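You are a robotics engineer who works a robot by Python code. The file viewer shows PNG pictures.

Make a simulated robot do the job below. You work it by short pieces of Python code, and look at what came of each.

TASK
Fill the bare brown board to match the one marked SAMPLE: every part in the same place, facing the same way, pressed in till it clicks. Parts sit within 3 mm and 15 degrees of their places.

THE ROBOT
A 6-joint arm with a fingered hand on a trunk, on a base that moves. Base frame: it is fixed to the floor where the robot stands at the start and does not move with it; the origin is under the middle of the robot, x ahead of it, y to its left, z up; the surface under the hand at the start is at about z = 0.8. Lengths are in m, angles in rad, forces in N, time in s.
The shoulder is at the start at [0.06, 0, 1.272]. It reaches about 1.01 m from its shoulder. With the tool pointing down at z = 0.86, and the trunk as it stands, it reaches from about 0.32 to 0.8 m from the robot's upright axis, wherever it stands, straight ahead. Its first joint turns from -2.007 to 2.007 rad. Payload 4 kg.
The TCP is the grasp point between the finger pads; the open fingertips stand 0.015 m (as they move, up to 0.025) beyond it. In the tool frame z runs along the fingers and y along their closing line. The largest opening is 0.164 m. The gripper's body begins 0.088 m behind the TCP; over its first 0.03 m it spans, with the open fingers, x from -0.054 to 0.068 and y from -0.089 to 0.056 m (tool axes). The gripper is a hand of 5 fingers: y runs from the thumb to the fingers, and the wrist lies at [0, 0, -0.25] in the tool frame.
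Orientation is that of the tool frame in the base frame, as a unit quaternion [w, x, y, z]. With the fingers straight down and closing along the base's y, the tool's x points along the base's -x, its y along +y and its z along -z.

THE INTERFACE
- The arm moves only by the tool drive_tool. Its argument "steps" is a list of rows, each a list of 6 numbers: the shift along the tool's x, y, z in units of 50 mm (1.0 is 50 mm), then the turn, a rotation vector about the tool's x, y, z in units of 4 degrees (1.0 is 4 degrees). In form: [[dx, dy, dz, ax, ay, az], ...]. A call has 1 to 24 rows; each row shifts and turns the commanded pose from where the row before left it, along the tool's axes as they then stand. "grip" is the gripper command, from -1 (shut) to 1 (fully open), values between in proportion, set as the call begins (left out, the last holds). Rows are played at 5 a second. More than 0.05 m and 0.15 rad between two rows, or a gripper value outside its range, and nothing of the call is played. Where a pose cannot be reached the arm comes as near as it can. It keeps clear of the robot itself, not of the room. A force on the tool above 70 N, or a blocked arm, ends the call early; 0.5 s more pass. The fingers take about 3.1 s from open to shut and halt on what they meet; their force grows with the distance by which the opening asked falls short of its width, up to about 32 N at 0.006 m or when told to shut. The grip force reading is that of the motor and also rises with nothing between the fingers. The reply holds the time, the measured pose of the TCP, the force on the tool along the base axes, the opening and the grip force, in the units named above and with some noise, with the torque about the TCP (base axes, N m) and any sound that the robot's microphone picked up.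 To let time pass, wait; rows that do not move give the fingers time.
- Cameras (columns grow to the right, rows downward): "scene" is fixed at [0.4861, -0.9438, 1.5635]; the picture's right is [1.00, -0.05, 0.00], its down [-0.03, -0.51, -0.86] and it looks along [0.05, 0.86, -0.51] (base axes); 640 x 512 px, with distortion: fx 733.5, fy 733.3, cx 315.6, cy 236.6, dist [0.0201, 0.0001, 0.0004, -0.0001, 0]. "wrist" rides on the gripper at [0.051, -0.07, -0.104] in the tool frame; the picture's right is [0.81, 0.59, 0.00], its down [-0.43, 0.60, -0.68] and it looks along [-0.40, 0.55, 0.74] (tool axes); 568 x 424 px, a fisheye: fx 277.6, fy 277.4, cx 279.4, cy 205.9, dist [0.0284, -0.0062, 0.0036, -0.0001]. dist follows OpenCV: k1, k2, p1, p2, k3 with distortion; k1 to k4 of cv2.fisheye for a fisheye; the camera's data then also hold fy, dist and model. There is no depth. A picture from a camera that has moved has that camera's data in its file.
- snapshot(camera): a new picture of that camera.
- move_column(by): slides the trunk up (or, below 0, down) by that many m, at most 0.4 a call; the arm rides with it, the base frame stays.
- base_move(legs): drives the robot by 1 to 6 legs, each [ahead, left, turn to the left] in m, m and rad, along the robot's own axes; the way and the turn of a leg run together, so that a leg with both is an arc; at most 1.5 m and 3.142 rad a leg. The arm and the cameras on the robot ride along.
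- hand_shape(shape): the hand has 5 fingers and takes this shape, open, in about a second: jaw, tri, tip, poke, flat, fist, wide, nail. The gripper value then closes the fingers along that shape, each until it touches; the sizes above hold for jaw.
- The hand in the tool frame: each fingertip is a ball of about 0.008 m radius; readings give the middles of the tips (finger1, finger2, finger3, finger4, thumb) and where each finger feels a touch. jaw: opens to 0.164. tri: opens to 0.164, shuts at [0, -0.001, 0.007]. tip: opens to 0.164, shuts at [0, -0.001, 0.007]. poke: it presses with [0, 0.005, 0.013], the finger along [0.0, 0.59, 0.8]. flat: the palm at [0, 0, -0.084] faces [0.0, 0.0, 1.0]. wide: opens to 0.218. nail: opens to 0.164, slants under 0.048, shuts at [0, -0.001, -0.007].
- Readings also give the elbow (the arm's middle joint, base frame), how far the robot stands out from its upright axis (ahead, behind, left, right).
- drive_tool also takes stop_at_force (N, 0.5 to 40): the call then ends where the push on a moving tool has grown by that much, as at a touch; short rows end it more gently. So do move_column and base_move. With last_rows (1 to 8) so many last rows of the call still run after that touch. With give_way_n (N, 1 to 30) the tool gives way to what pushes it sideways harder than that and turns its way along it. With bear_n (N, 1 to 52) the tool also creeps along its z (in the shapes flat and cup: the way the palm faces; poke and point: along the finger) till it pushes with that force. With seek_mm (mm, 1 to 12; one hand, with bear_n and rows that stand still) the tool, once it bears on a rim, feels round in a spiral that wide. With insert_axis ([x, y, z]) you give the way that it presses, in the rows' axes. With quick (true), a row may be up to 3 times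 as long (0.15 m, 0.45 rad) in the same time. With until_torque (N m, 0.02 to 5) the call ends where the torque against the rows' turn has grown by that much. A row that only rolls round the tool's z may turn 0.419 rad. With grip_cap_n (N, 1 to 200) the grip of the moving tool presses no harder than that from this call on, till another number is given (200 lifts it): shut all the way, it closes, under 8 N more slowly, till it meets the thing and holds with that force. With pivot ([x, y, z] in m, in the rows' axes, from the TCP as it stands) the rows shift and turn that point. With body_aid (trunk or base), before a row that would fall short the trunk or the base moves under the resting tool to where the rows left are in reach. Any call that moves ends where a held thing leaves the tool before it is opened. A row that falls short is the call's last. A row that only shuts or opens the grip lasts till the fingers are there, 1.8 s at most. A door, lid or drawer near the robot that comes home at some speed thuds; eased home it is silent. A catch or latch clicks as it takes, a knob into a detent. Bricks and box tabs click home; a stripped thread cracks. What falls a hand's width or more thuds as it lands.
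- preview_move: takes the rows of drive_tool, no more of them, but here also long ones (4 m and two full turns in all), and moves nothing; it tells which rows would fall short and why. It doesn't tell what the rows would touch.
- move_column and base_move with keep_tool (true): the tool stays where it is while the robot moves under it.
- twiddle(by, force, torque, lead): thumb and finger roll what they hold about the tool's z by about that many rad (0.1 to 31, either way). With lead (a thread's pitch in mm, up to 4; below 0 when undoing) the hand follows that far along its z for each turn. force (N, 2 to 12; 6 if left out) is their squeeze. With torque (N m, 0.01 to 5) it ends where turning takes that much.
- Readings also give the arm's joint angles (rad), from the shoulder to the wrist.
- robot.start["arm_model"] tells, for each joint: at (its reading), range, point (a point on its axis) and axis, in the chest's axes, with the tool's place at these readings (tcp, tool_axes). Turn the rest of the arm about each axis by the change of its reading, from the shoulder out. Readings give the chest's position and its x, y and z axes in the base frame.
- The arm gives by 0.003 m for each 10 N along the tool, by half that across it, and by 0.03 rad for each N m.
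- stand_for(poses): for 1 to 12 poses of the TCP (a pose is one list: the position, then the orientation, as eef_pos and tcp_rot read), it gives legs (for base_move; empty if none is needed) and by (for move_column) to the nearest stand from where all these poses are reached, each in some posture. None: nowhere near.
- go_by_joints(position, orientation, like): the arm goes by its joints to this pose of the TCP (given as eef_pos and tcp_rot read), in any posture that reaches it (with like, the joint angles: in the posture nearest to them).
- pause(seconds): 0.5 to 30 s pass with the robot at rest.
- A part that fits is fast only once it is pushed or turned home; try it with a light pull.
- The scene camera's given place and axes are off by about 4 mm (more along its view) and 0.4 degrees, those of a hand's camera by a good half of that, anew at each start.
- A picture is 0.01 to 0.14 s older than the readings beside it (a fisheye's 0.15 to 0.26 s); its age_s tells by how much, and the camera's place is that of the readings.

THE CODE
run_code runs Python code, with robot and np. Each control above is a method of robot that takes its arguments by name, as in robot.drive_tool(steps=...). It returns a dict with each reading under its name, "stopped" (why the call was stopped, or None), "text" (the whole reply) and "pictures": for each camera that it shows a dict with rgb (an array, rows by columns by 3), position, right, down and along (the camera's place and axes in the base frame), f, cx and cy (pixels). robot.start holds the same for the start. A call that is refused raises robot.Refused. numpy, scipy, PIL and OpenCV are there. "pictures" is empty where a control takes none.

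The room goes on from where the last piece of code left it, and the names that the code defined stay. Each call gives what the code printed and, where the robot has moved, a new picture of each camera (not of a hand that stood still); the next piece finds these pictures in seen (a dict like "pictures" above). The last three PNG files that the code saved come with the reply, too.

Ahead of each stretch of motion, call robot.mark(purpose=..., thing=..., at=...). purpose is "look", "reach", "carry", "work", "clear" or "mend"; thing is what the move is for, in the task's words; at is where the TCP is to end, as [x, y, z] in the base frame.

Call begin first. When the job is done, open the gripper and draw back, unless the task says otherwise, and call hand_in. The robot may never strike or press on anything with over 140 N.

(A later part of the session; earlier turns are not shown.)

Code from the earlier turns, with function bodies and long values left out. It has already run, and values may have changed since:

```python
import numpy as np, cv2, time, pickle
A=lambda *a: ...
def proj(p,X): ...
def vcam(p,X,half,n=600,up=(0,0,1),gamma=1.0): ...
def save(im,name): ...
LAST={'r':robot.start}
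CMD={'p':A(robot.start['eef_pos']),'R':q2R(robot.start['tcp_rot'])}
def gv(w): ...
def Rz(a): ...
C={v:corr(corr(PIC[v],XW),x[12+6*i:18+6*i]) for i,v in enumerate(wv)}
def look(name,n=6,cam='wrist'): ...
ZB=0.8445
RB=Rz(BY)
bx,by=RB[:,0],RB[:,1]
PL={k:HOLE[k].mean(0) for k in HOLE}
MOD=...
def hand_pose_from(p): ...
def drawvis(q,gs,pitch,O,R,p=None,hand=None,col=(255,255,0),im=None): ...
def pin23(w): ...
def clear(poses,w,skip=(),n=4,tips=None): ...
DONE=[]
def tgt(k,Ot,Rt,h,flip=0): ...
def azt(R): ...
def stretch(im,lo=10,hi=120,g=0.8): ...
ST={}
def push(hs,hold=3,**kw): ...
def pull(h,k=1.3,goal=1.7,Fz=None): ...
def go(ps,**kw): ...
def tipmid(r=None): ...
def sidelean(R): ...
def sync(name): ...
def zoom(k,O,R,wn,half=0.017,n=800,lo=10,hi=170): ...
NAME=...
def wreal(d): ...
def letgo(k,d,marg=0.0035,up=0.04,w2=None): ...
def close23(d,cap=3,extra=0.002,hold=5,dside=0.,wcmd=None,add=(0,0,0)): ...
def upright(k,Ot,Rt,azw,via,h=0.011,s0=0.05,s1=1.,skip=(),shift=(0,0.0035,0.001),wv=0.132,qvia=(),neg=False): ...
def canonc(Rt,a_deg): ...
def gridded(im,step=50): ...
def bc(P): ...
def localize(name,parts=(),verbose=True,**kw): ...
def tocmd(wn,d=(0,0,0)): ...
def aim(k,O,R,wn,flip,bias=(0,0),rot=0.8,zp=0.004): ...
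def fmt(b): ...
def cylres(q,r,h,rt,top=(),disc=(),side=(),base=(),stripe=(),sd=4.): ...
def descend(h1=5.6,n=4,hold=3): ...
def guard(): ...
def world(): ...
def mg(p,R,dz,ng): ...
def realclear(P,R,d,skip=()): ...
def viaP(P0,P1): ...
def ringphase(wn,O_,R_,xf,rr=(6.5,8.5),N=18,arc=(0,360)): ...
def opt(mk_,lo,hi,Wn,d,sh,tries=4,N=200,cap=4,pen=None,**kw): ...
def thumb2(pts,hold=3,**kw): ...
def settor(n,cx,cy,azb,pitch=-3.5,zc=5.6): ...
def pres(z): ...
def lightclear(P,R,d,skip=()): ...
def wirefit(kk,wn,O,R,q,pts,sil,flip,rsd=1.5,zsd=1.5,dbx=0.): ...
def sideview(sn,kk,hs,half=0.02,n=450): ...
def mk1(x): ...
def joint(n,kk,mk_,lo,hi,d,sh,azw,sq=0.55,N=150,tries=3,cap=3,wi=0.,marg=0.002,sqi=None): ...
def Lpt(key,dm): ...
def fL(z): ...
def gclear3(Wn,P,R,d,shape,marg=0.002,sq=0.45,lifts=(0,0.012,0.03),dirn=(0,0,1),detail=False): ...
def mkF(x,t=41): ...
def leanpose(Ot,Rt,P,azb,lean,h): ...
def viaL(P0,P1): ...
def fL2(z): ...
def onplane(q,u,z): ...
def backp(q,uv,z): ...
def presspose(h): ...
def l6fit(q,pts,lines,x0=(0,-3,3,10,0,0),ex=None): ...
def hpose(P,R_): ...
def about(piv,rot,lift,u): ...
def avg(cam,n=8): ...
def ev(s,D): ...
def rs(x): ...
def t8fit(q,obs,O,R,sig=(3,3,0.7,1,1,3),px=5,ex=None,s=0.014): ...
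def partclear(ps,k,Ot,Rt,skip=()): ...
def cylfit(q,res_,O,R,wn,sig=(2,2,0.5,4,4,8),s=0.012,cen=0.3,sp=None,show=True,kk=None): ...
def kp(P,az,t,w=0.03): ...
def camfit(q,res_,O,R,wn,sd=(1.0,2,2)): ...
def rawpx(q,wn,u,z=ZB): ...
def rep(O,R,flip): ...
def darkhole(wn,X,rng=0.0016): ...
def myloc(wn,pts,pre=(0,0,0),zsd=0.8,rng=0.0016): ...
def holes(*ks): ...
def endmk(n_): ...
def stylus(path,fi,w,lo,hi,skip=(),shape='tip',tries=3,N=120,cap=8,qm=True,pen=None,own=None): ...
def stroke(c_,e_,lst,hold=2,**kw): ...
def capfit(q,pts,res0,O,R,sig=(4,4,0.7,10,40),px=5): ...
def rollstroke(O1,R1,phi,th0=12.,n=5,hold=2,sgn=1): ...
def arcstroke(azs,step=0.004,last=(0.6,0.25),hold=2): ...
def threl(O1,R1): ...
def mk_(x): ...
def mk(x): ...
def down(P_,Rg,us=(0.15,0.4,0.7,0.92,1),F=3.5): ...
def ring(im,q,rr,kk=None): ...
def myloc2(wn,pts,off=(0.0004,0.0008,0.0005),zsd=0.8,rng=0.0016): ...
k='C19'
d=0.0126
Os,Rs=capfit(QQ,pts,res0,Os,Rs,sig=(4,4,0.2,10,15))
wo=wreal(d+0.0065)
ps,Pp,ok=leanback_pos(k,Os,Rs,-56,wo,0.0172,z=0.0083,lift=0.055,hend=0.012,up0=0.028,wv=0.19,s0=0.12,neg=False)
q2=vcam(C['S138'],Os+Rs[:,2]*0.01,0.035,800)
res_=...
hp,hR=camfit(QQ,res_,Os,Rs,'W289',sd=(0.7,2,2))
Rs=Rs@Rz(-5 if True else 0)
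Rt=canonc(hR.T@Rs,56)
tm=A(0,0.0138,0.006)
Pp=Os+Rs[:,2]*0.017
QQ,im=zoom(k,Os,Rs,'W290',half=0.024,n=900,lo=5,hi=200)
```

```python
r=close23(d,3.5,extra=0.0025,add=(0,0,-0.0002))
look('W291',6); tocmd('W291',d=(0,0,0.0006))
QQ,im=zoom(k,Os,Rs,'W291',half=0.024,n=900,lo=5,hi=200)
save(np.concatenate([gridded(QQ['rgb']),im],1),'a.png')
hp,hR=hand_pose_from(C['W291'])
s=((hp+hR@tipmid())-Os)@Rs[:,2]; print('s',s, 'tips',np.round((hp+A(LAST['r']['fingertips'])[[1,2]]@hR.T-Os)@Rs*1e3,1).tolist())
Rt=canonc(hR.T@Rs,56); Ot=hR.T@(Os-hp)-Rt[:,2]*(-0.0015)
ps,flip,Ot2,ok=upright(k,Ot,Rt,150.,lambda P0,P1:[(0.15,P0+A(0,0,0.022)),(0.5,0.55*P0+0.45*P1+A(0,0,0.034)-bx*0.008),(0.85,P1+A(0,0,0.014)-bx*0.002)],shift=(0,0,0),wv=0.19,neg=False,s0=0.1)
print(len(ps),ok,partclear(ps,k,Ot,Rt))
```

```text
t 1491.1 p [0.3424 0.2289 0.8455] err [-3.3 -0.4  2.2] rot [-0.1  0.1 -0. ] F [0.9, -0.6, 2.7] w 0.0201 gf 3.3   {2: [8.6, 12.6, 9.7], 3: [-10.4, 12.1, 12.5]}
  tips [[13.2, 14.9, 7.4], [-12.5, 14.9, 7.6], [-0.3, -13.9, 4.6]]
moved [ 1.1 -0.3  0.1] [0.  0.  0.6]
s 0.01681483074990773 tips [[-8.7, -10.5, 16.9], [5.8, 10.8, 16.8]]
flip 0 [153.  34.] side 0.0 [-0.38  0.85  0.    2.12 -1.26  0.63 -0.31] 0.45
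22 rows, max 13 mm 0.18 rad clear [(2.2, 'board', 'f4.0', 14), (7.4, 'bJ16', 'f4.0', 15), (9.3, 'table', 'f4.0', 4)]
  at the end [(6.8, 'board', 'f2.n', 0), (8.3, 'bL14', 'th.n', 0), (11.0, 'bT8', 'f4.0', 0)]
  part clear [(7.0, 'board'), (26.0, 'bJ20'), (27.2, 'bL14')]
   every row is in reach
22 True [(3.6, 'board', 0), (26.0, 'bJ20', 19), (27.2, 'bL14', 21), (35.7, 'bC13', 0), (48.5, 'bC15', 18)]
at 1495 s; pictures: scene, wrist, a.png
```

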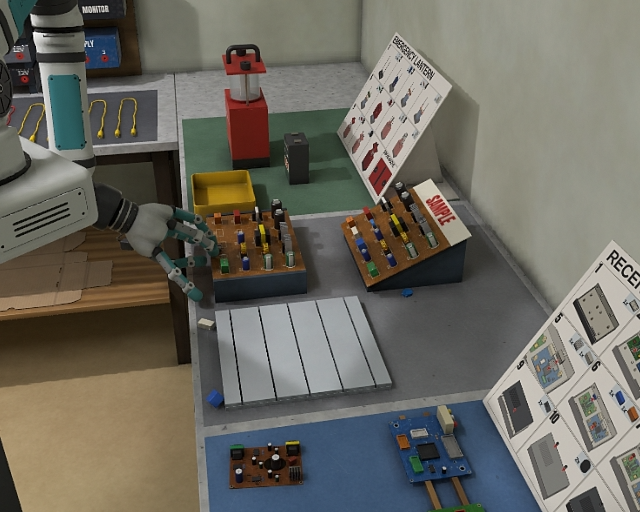

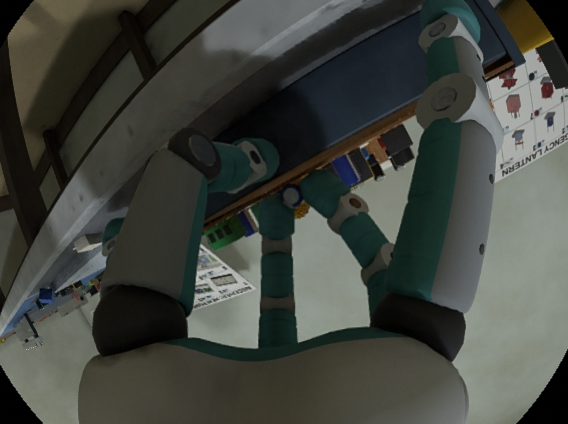

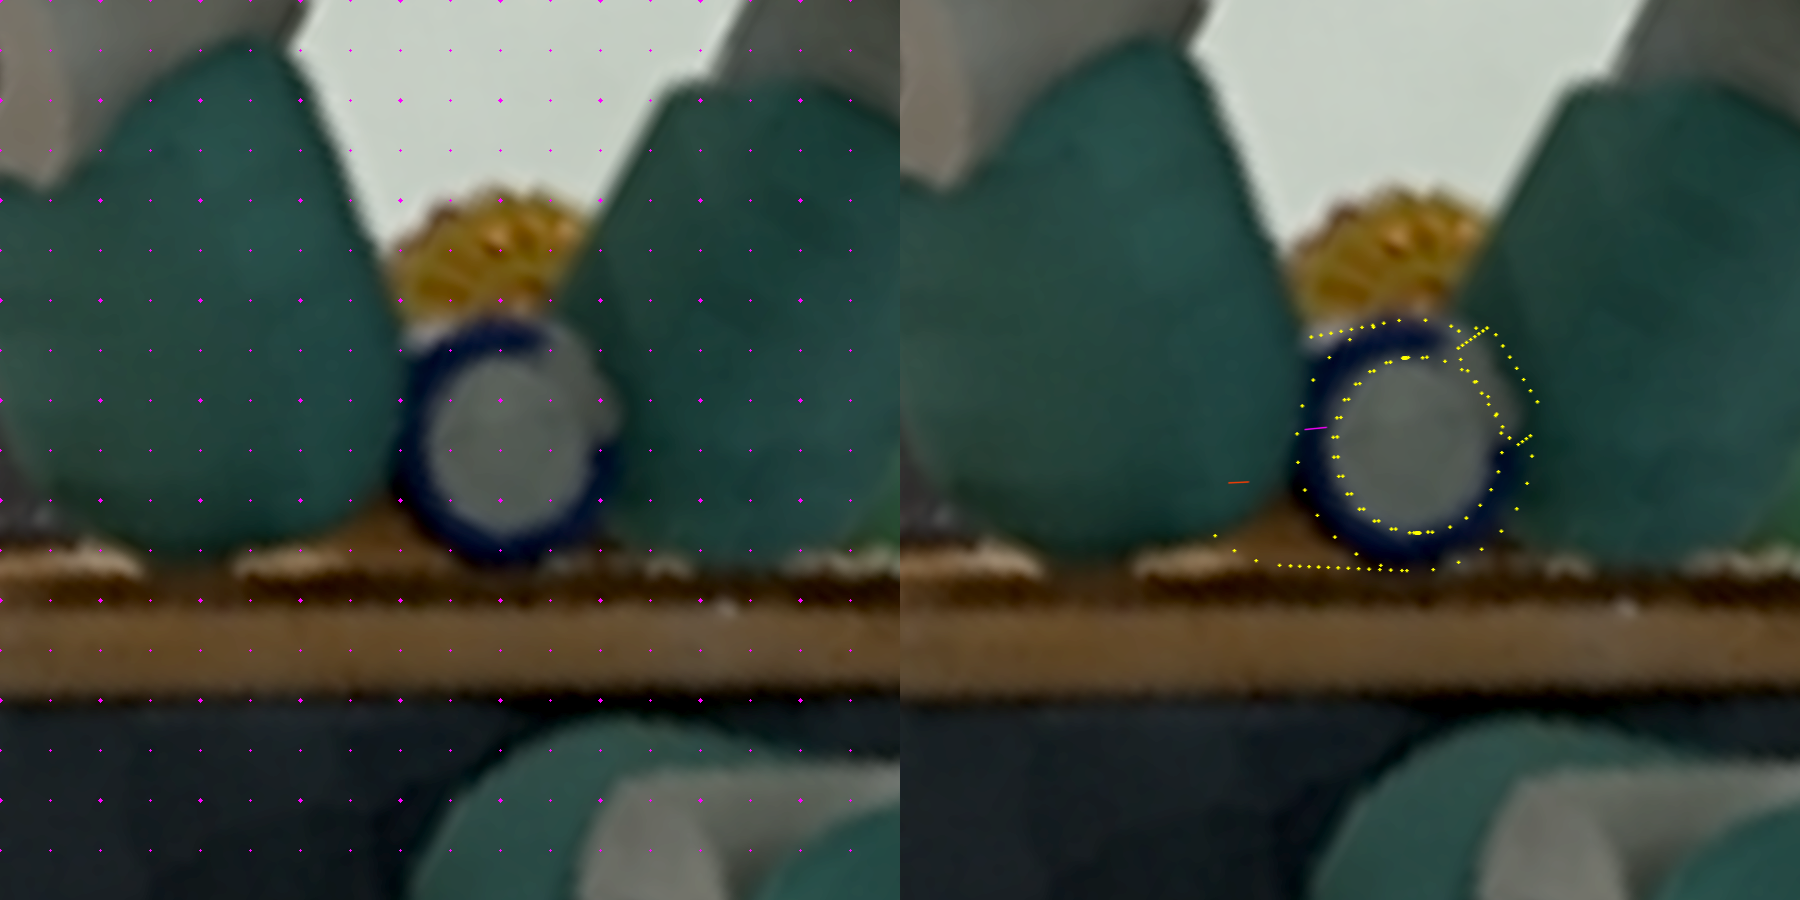

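```python
ps,flip,Ot2,ok=upright(k,Ot,Rt,150.,lambda P0,P1:[(0.15,P0+A(0,0,0.022)),(0.45,0.55*P0+0.45*P1+A(0,0,0.044)-bx*0.008),(0.72,P1+A(0,0,0.034)-bx*0.005),(0.9,P1+A(0,0,0.013)-bx*0.001)],shift=(0,0,0),wv=0.19,neg=False,s0=0.1,s1=0.96)
print(len(ps),ok,partclear(ps,k,Ot,Rt)); print(clear(ps[3:],0.02,n=4))
```

```text
flip 0 [153.  34.] side 0.0 [-0.38  0.85  0.    2.12 -1.26  0.63 -0.31] 0.45
22 rows, max 13 mm 0.18 rad clear [(3.1, 'board', 'f3.0', 0), (12.0, 'table', 'f4.0', 3), (15.7, 'bL14', 'th.n', 21)]
  at the end [(6.8, 'board', 'f2.n', 0), (8.3, 'bL14', 'th.n', 0), (11.0, 'bT8', 'f4.0', 0)]
  part clear [(7.0, 'board'), (27.2, 'bL14'), (27.3, 'bJ20')]
   every row is in reach
22 True [(3.6, 'board', 0), (27.2, 'bL14', 21), (27.3, 'bJ20', 20), (35.7, 'bC13', 0), (49.4, 'bC15', 19)]
[(11.0, 'board', 'th.n', 0), (12.0, 'table', 'f4.0', 0), (15.6, 'bL14', 'th.n', 18), (16.9, 'bJ16', 'f4.0', 11)]
at 1497 s; pictures: scene, wrist
```

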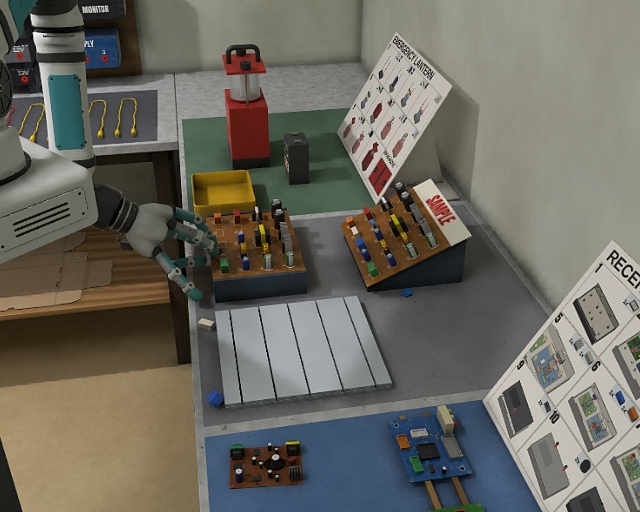

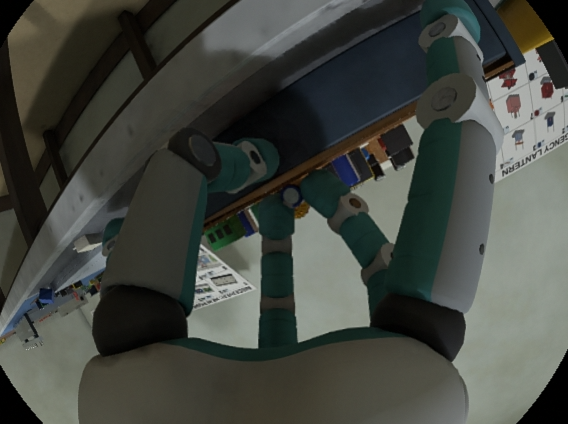

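```python
robot.mark(purpose='carry',thing=NAME[k],at=list(ps[-1][0]))
r=go(ps+[ps[-1]]*2)
look('W292',8); localize('W292'); hp,hR=hand_pose_from(C['W292']); print('hand-cmd',np.round((hp-CMD['p'])*1e3,1))
O,R=hp+hR@Ot,hR@Rt; rep(O,R,0)
QQ,im=zoom(k,O,R,'W292',half=0.018,n=900,lo=5,hi=170); ring(im,QQ,7.8)
save(np.concatenate([gridded(QQ['rgb']),im],1),'a.png')
look('S139',10,'scene')
q2=vcam(C['S139'],O+R[:,2]*0.006,0.03,900); q2['rgb']=stretch(q2['rgb'],5,170,0.75)
im=drawvis(q2,MOD[k]['g'],MOD[k]['pitch'],O,R); ring(im,q2,7.8)
save(np.concatenate([gridded(q2['rgb']),im],1),'b.png')
```

```text
t 1502.0 p [0.3858 0.2106 0.8881] err [-0.1 -0.7  2.7] rot [-0.1  0.2  0.1] F [0.53, -0.3, 0.21] w 0.02 gf 4.0   {2: [6.7, 11.6, 7.0], 3: [-6.3, 10.9, 7.8]}
  q [-0.382, 0.833, 0.0, 2.131, -1.248, 0.627, -0.311]
localize n 3 ['V12', 'm'] shift mm [ 0.22  0.2  -0.24] rot mrad [ 0.5 -0.5  0.5] px med 0.06 max 0.40 
hand-cmd [-0.2  0.2  1.3]
off [-0.2  0.1 12.3] pins [-0.2  0.1  8.3] rot [-0.2  0.   0. ]
at 1509 s; pictures: scene, wrist, a.png, b.png
```

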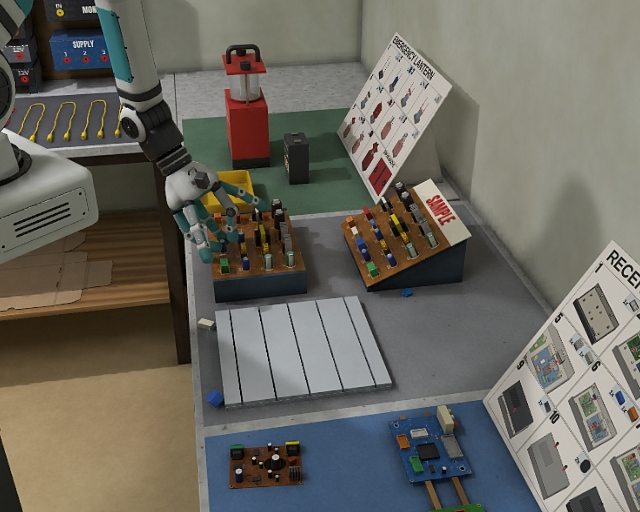

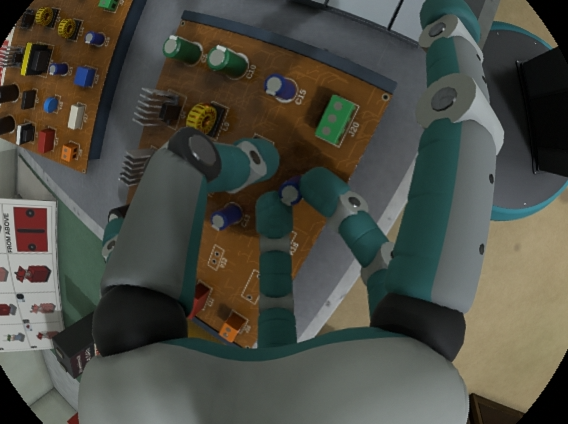

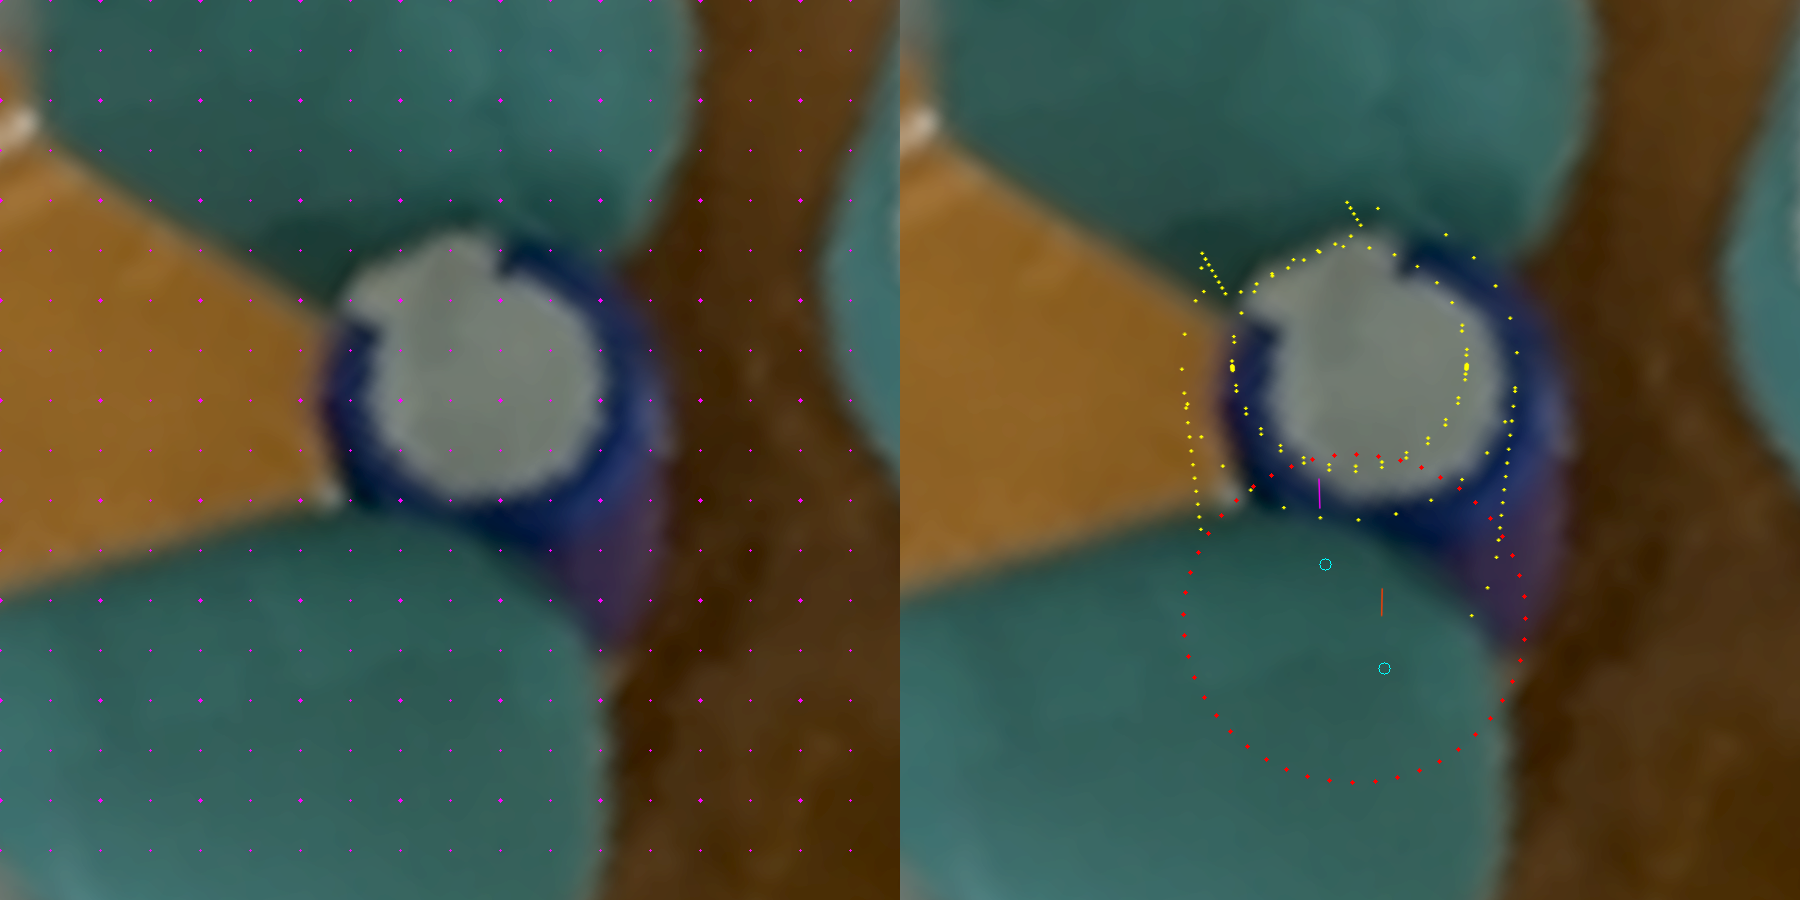

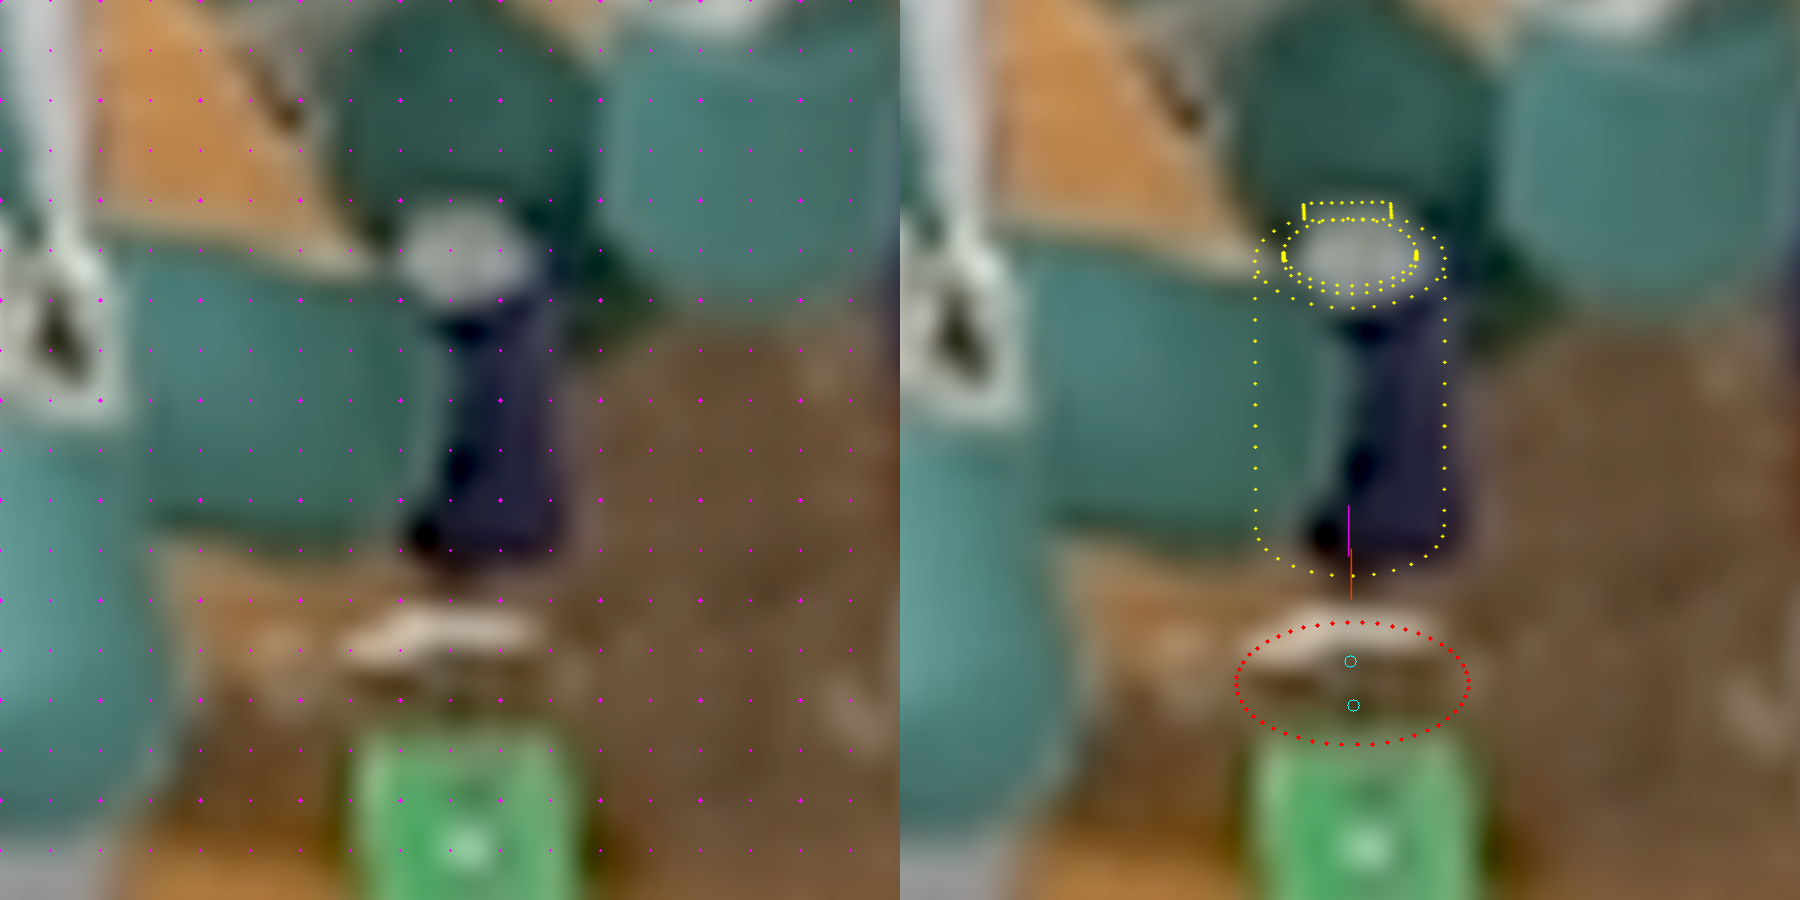

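```python
print(np.round(proj(QQ,O+A([(2.9,6.5,21.3),(-2.9,6.5,21.3),(2.9,4.2,21.3),(-2.9,4.2,21.3)])/1e3@R.T)))
rw=cylres(QQ,6.6,21.3,4.5,top=[(317,400),(328,345),(640,325),(575,255)],disc=[(370,375),(607,380),(485,498),(400,460),(575,455),(565,295)],side=[(674,470),(668,555)],base=[(642,630)],stripe=[((497,275),(2.9,4.2,21.3)),((378,330),(-2.9,4.2,21.3))])
rs2=cylres(q2,6.5,21.3,4.4,disc=[(402,258),(530,262),(465,306)],side=[(560,380),(570,500)],base=[(480,572)],sd=10)
O2,R2,Ot,Rt=cylfit(QQ,lambda O_,R_:np.r_[rw(O_,R_),rs2(O_,R_)],O,R,'W292',s=0.016,sig=(2,2,1.2,4,4,8),sp=(15.5,1.5))
O,R=O2,R2; rep(O,R,0)
```

```text
[[434. 180.]
 [299. 248.]
 [463. 229.]
 [328. 298.]]
res [-0.7 -1.2 -2.3 -1.5 -0.1 -0.4 -0.8 -1.  -1.8  0.8 -0.9  1.9  0.1  1.  -2.5 -1.7  0.1 -0.1  0.3  0.4 -2.3 -0.6 -0.4] moved [ 1.  -1.8 -0.3 -0.9 -3.1 -0.5]
tips in part [[-8.7, -8.7, 18.8], [5.3, 11.3, 18.0]] axis in hand [ 0.017 -0.514 -0.858] y [-0.84  0.46 -0.29]
off [ 1.7 -2.  12. ] pins [ 1.9 -2.   8. ] rot [-1.1 -3.1 -0.5]
at 1509 s; pictures: a.png
```

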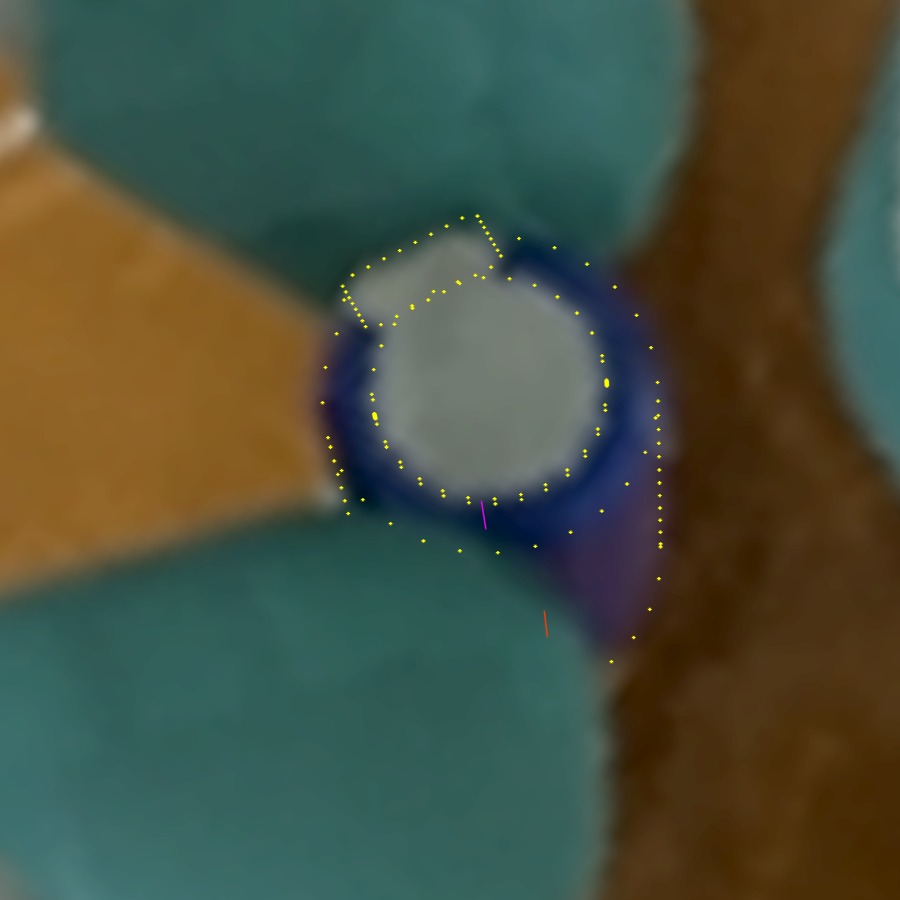

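```python
print(aim(k,O,R,'W292',0)); p0,R_=ST['zero']; print(np.round(azt(R_),1),sidelean(R_),clear([(p0-A(0,0,0.002),R_)],LAST['r']['width'],n=3))
r=descend(6.2)
look('W293',8); localize('W293'); hp,hR=hand_pose_from(C['W293']); print('hand-cmd',np.round((hp-CMD['p'])*1e3,1))
O,R=hp+hR@Ot,hR@Rt; rep(O,R,0)
QQ,im=zoom(k,O,R,'W293',half=0.018,n=900,lo=5,hi=170); ring(im,QQ,7.8)
save(np.concatenate([gridded(QQ['rgb']),im],1),'a.png')
look('S140',10,'scene')
q2=vcam(C['S140'],O+R[:,2]*0.006,0.03,900); q2['rgb']=stretch(q2['rgb'],5,170,0.75)
im=drawvis(q2,MOD[k]['g'],MOD[k]['pitch'],O,R); ring(im,q2,7.8)
save(np.concatenate([gridded(q2['rgb']),im],1),'b.png')
```

```text
11.988698675204358
[153.4  31.4] 0.6065667474560732 [(4.5, 'board', 'f3.n', 0), (6.5, 'bL14', 'th.0', 0), (8.7, 'bT8', 'f4.0', 0)]
t 1510.9 p [0.3838 0.2123 0.8812] err [-1.5 -0.4  1.8] rot [-0.4 -0.1  0.1] F [-0.14, -0.4, 0.19] w 0.02 gf 3.4   {2: [7.8, 11.0, 7.6], 3: [-6.3, 11.4, 8.6]}
localize n 3 ['V12', 'm'] shift mm [ 1.59  0.9  -1.47] rot mrad [ 1.7 -1.6 -0.5] px med 0.08 max 0.48 
hand-cmd [ 0.1 -0.1  1.2]
off [ 0.3 -0.5  6. ] pins [ 0.4 -0.5  2.1] rot [-0.5 -0.9  0. ]
at 1518 s; pictures: scene, wrist, a.png, b.png
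```

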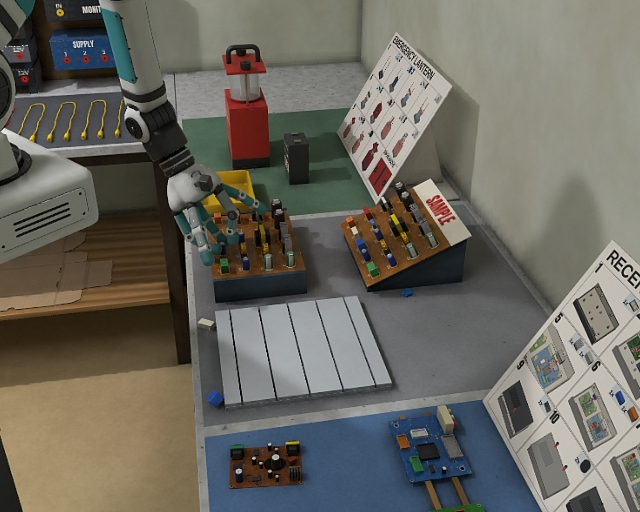

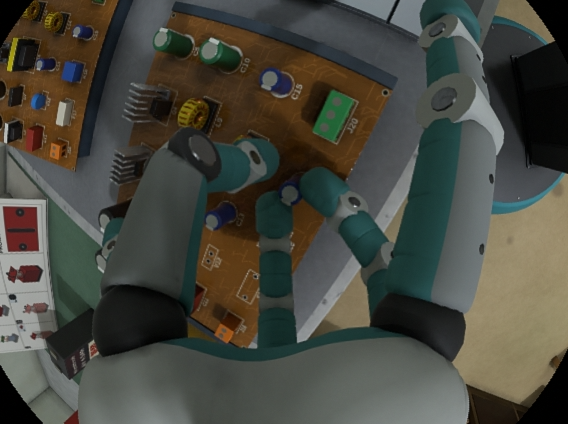

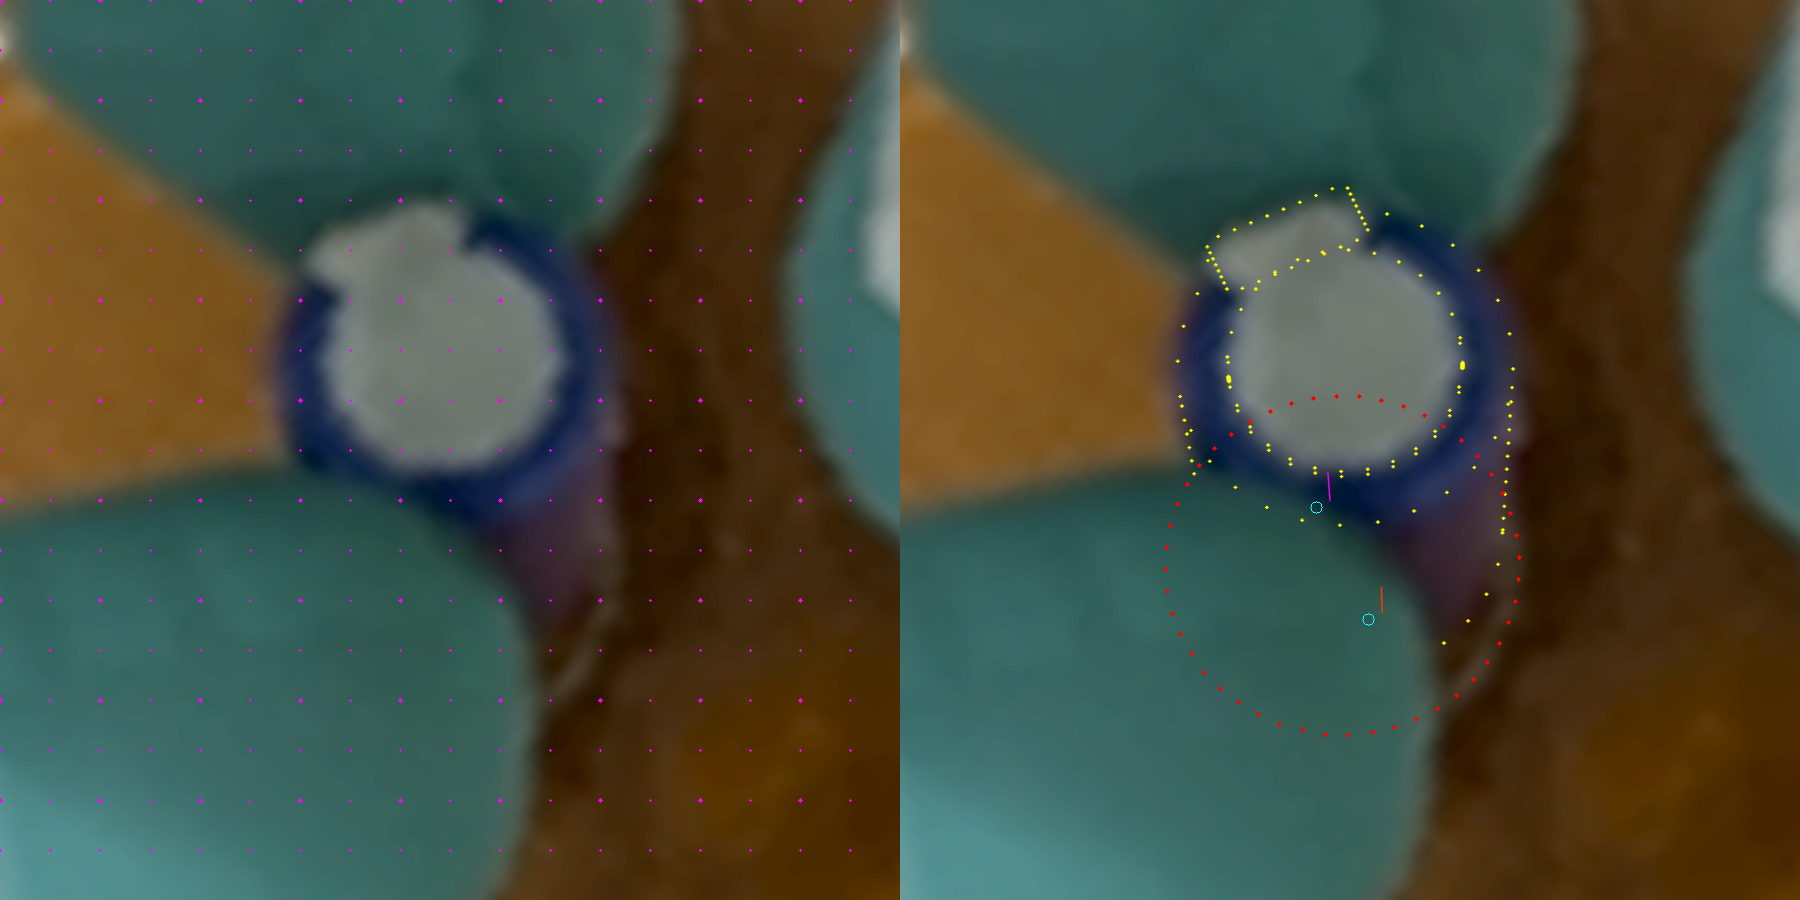

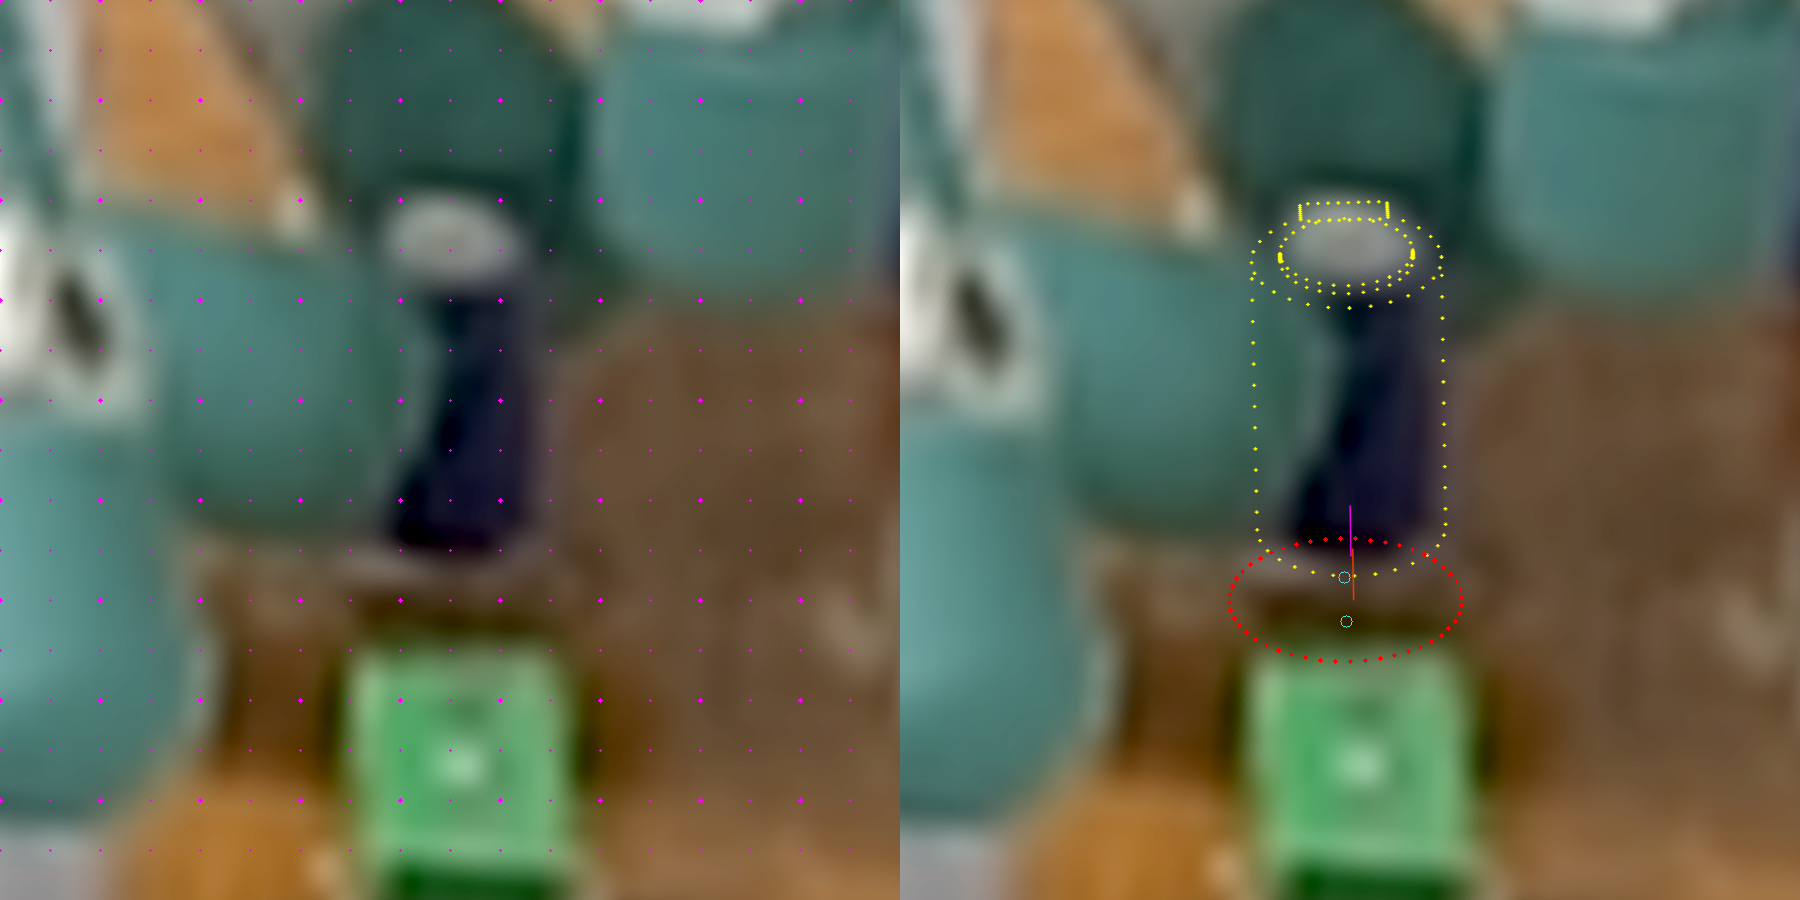

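```python
ST['zero']=(ST['zero'][0]+RB@A(-0.25,0.45,0)/1e3,ST['zero'][1])
robot.mark(purpose='work',thing=NAME[k],at=list(ST['zero'][0]))
r=push([5.6,4.4,3.0,1.6]); print(r['mean force'],r.get('heard'))
look('W294',6); localize('W294'); hp,hR=hand_pose_from(C['W294']); print('hand-cmd',np.round((hp-CMD['p'])*1e3,1))
O,R=hp+hR@Ot,hR@Rt; rep(O,R,0)
QQ,im=zoom(k,O,R,'W294',half=0.018,n=900,lo=5,hi=170); ring(im,QQ,7.8)
save(np.concatenate([gridded(QQ['rgb']),im],1),'a.png')
```

```text
t 1520.2 p [0.3845 0.2118 0.8755] err [-0.5 -1.4  0.7] rot [-0.4 -0.1  0.1] F [-0.08, -0.33, -0.16] w 0.02 gf 3.5   {2: [7.1, 10.8, 7.0], 3: [-5.8, 10.9, 7.9]}
[-0.08, -0.33, -0.16] None
localize n 3 ['V12', 'm'] shift mm [ 1.01 -0.13 -0.39] rot mrad [-0.8 -2.  -0.4] px med 0.11 max 0.34 
hand-cmd [0.3 0.2 1. ]
off [0.2 0.3 1.3] pins [ 0.3  0.2 -2.7] rot [-0.4 -0.7  0. ]
at 1522 s; pictures: scene, wrist, a.png
```

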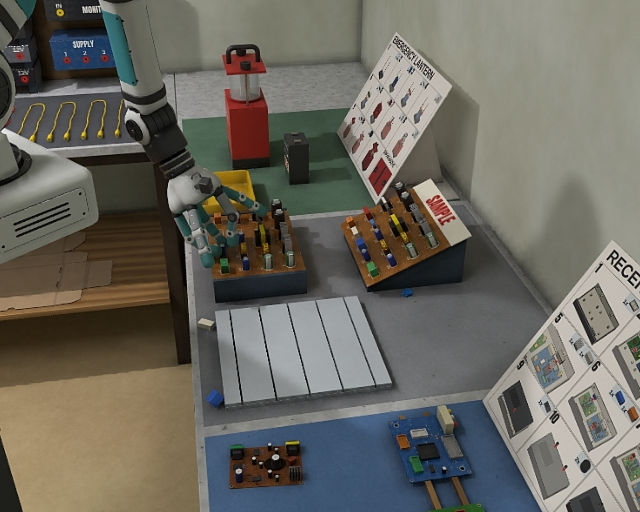

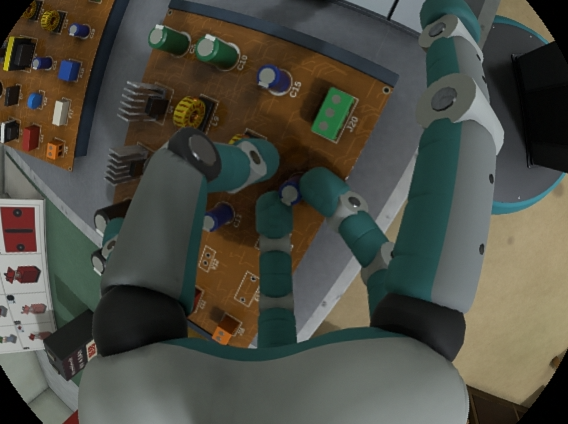

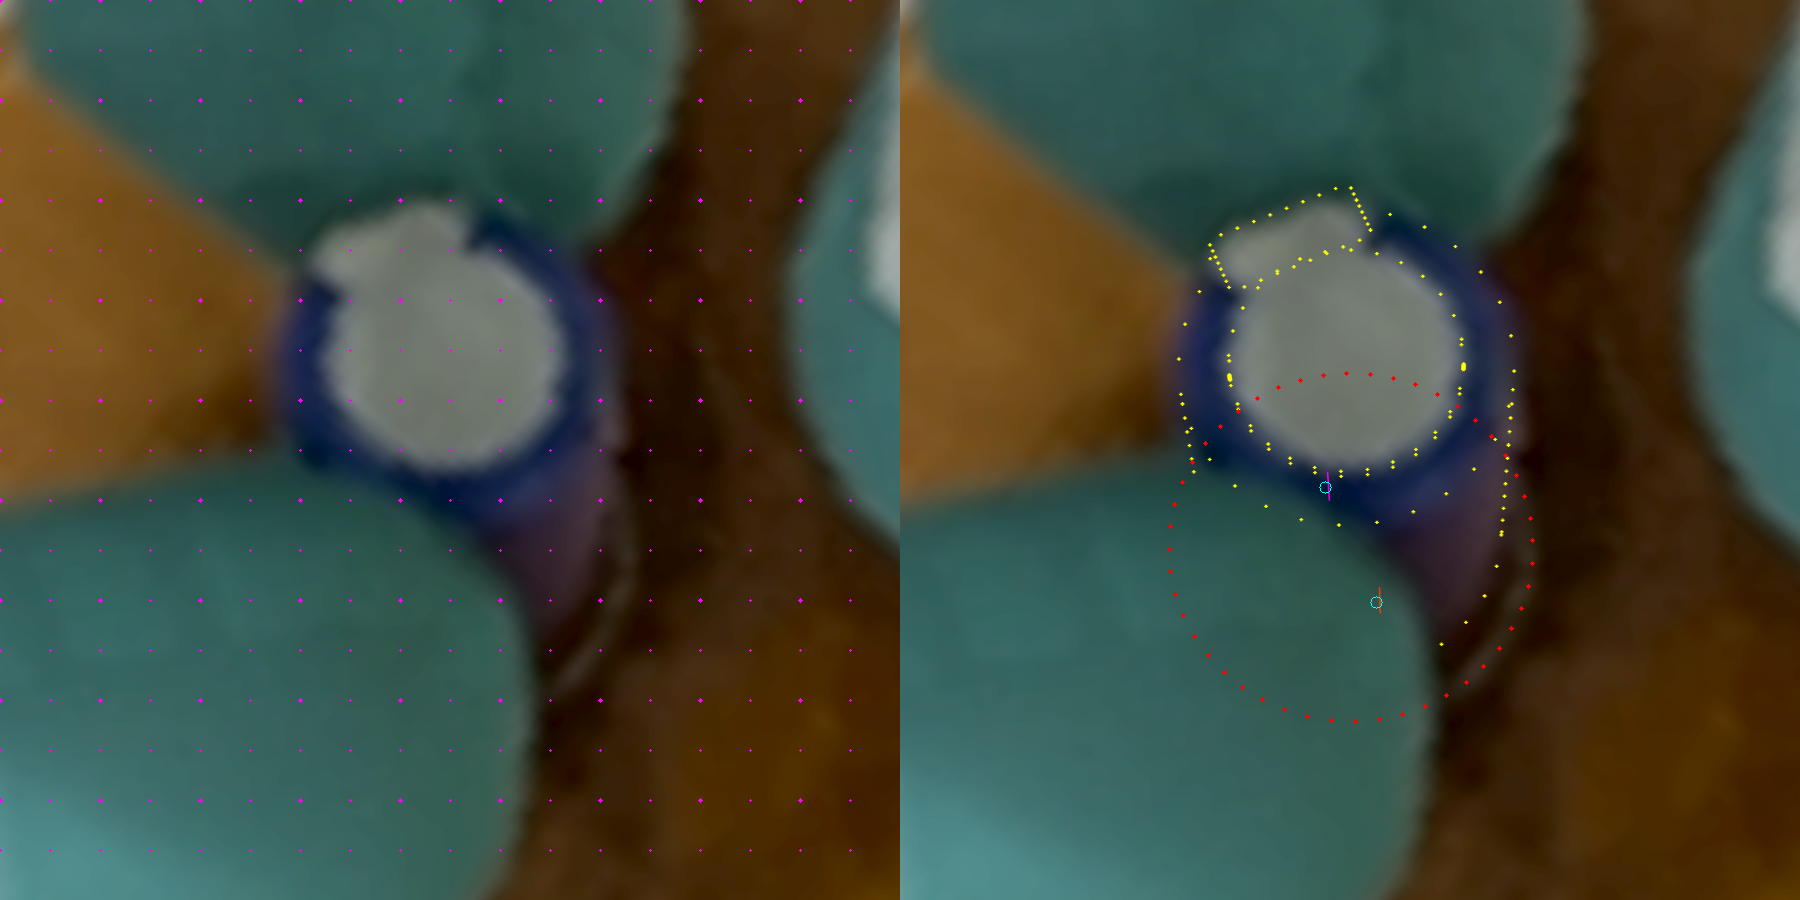

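```python
r=push([0.7,-0.3,-1.3,-2.3]); print(r['mean force'],r.get('heard'))
look('W295',6); localize('W295'); hp,hR=hand_pose_from(C['W295'])
O,R=hp+hR@Ot,hR@Rt; rep(O,R,0)
QQ,im=zoom(k,PL[k],RB,'W295',half=0.018,n=900,lo=5,hi=170); ring(im,QQ,7.8)
save(np.concatenate([gridded(QQ['rgb']),im],1),'a.png')
```

```text
t 1525.6 p [0.3831 0.2109 0.8729] err [-1.9 -2.3  2. ] rot [-0.4 -0.1  0.1] F [-0.92, -0.15, 1.52] w 0.0202 gf 3.4  HEARD snap {2: [6.6, 10.1, 6.3], 3: [-6.2, 10.6, 6.5]}
[-0.92, -0.15, 1.52] snap
Traceback (most recent call last):
  File "code658", line 2, in <module>
    look('W295',6); localize('W295'); hp,hR=hand_pose_from(C['W295'])
                    ~~~~~~~~^^^^^^^^
  File "code263", line 8, in localize
    with contextlib.redirect_stdout(f): _loc0(name,parts,verbose=True,**kw)
                                        ~~~~~^^^^^^^^^^^^^^^^^^^^^^^^^^^^^^
ValueError: cannot reshape array of size 0 into shape (2,)
at 1527 s; pictures: scene, wrist
```

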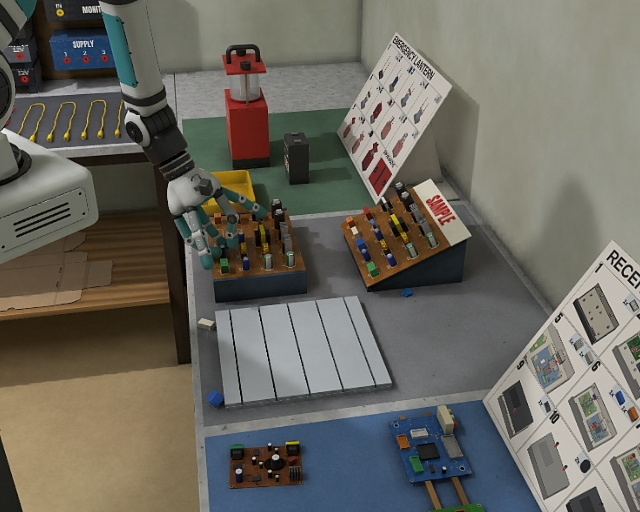

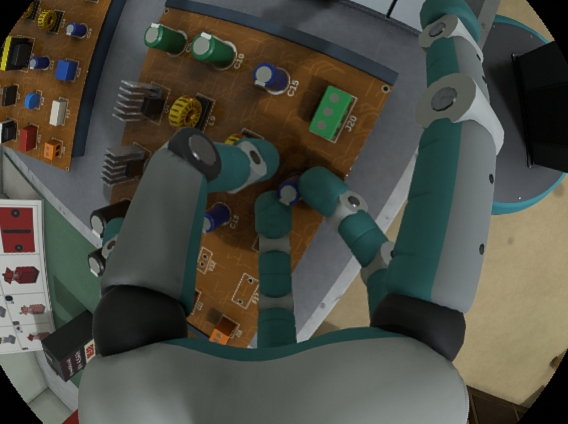

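```python
ok=pull(-2.3,1.2,Fz=r['mean force'][2]); print(ok)
if ok:
    wo=wreal(d+0.005); Rc_=CMD['R']; p0=CMD['p']+A(0,0,min(ST.get('Fz',0),0)/1.4e3); d1=-Rc_[:,1]*(pin23(wo)[1]-tipmid()[1])
    c_=clear([(p0+d1+A(0,0,0.001),Rc_)],wo,n=4); print(c_)
    if c_[0][0]>0.5: r=letgo(k,d,0.0025,up=0.04)
print(len(DONE))
```

```text
t 1530.3 p [0.3834 0.212  0.8742] err [-1.6 -1.2  0.7] rot [-0.4 -0.1  0.1] F [-0.31, 0.23, -1.19] w 0.02 gf 3.9   {2: [7.1, 11.3, 7.4], 3: [-5.3, 11.6, 8.4]}
  holds at 1.2 N
True
[(7.8, 'board', 'f3.n', 0), (12.6, 'bL14', 'th.0', 0), (14.4, 'bT8', 'f4.0', 0), (15.0, 'bJ20', 'f2.0', 0)]
t 1532.3 p [0.3904 0.2082 0.9187] err [-1.  -1.8  1.7] rot [-0.5 -0.1  0.2] F [0.3, 0.0, -0.5] w 0.0362 gf 0.0   
17
at 1532 s; pictures: scene, wrist
```

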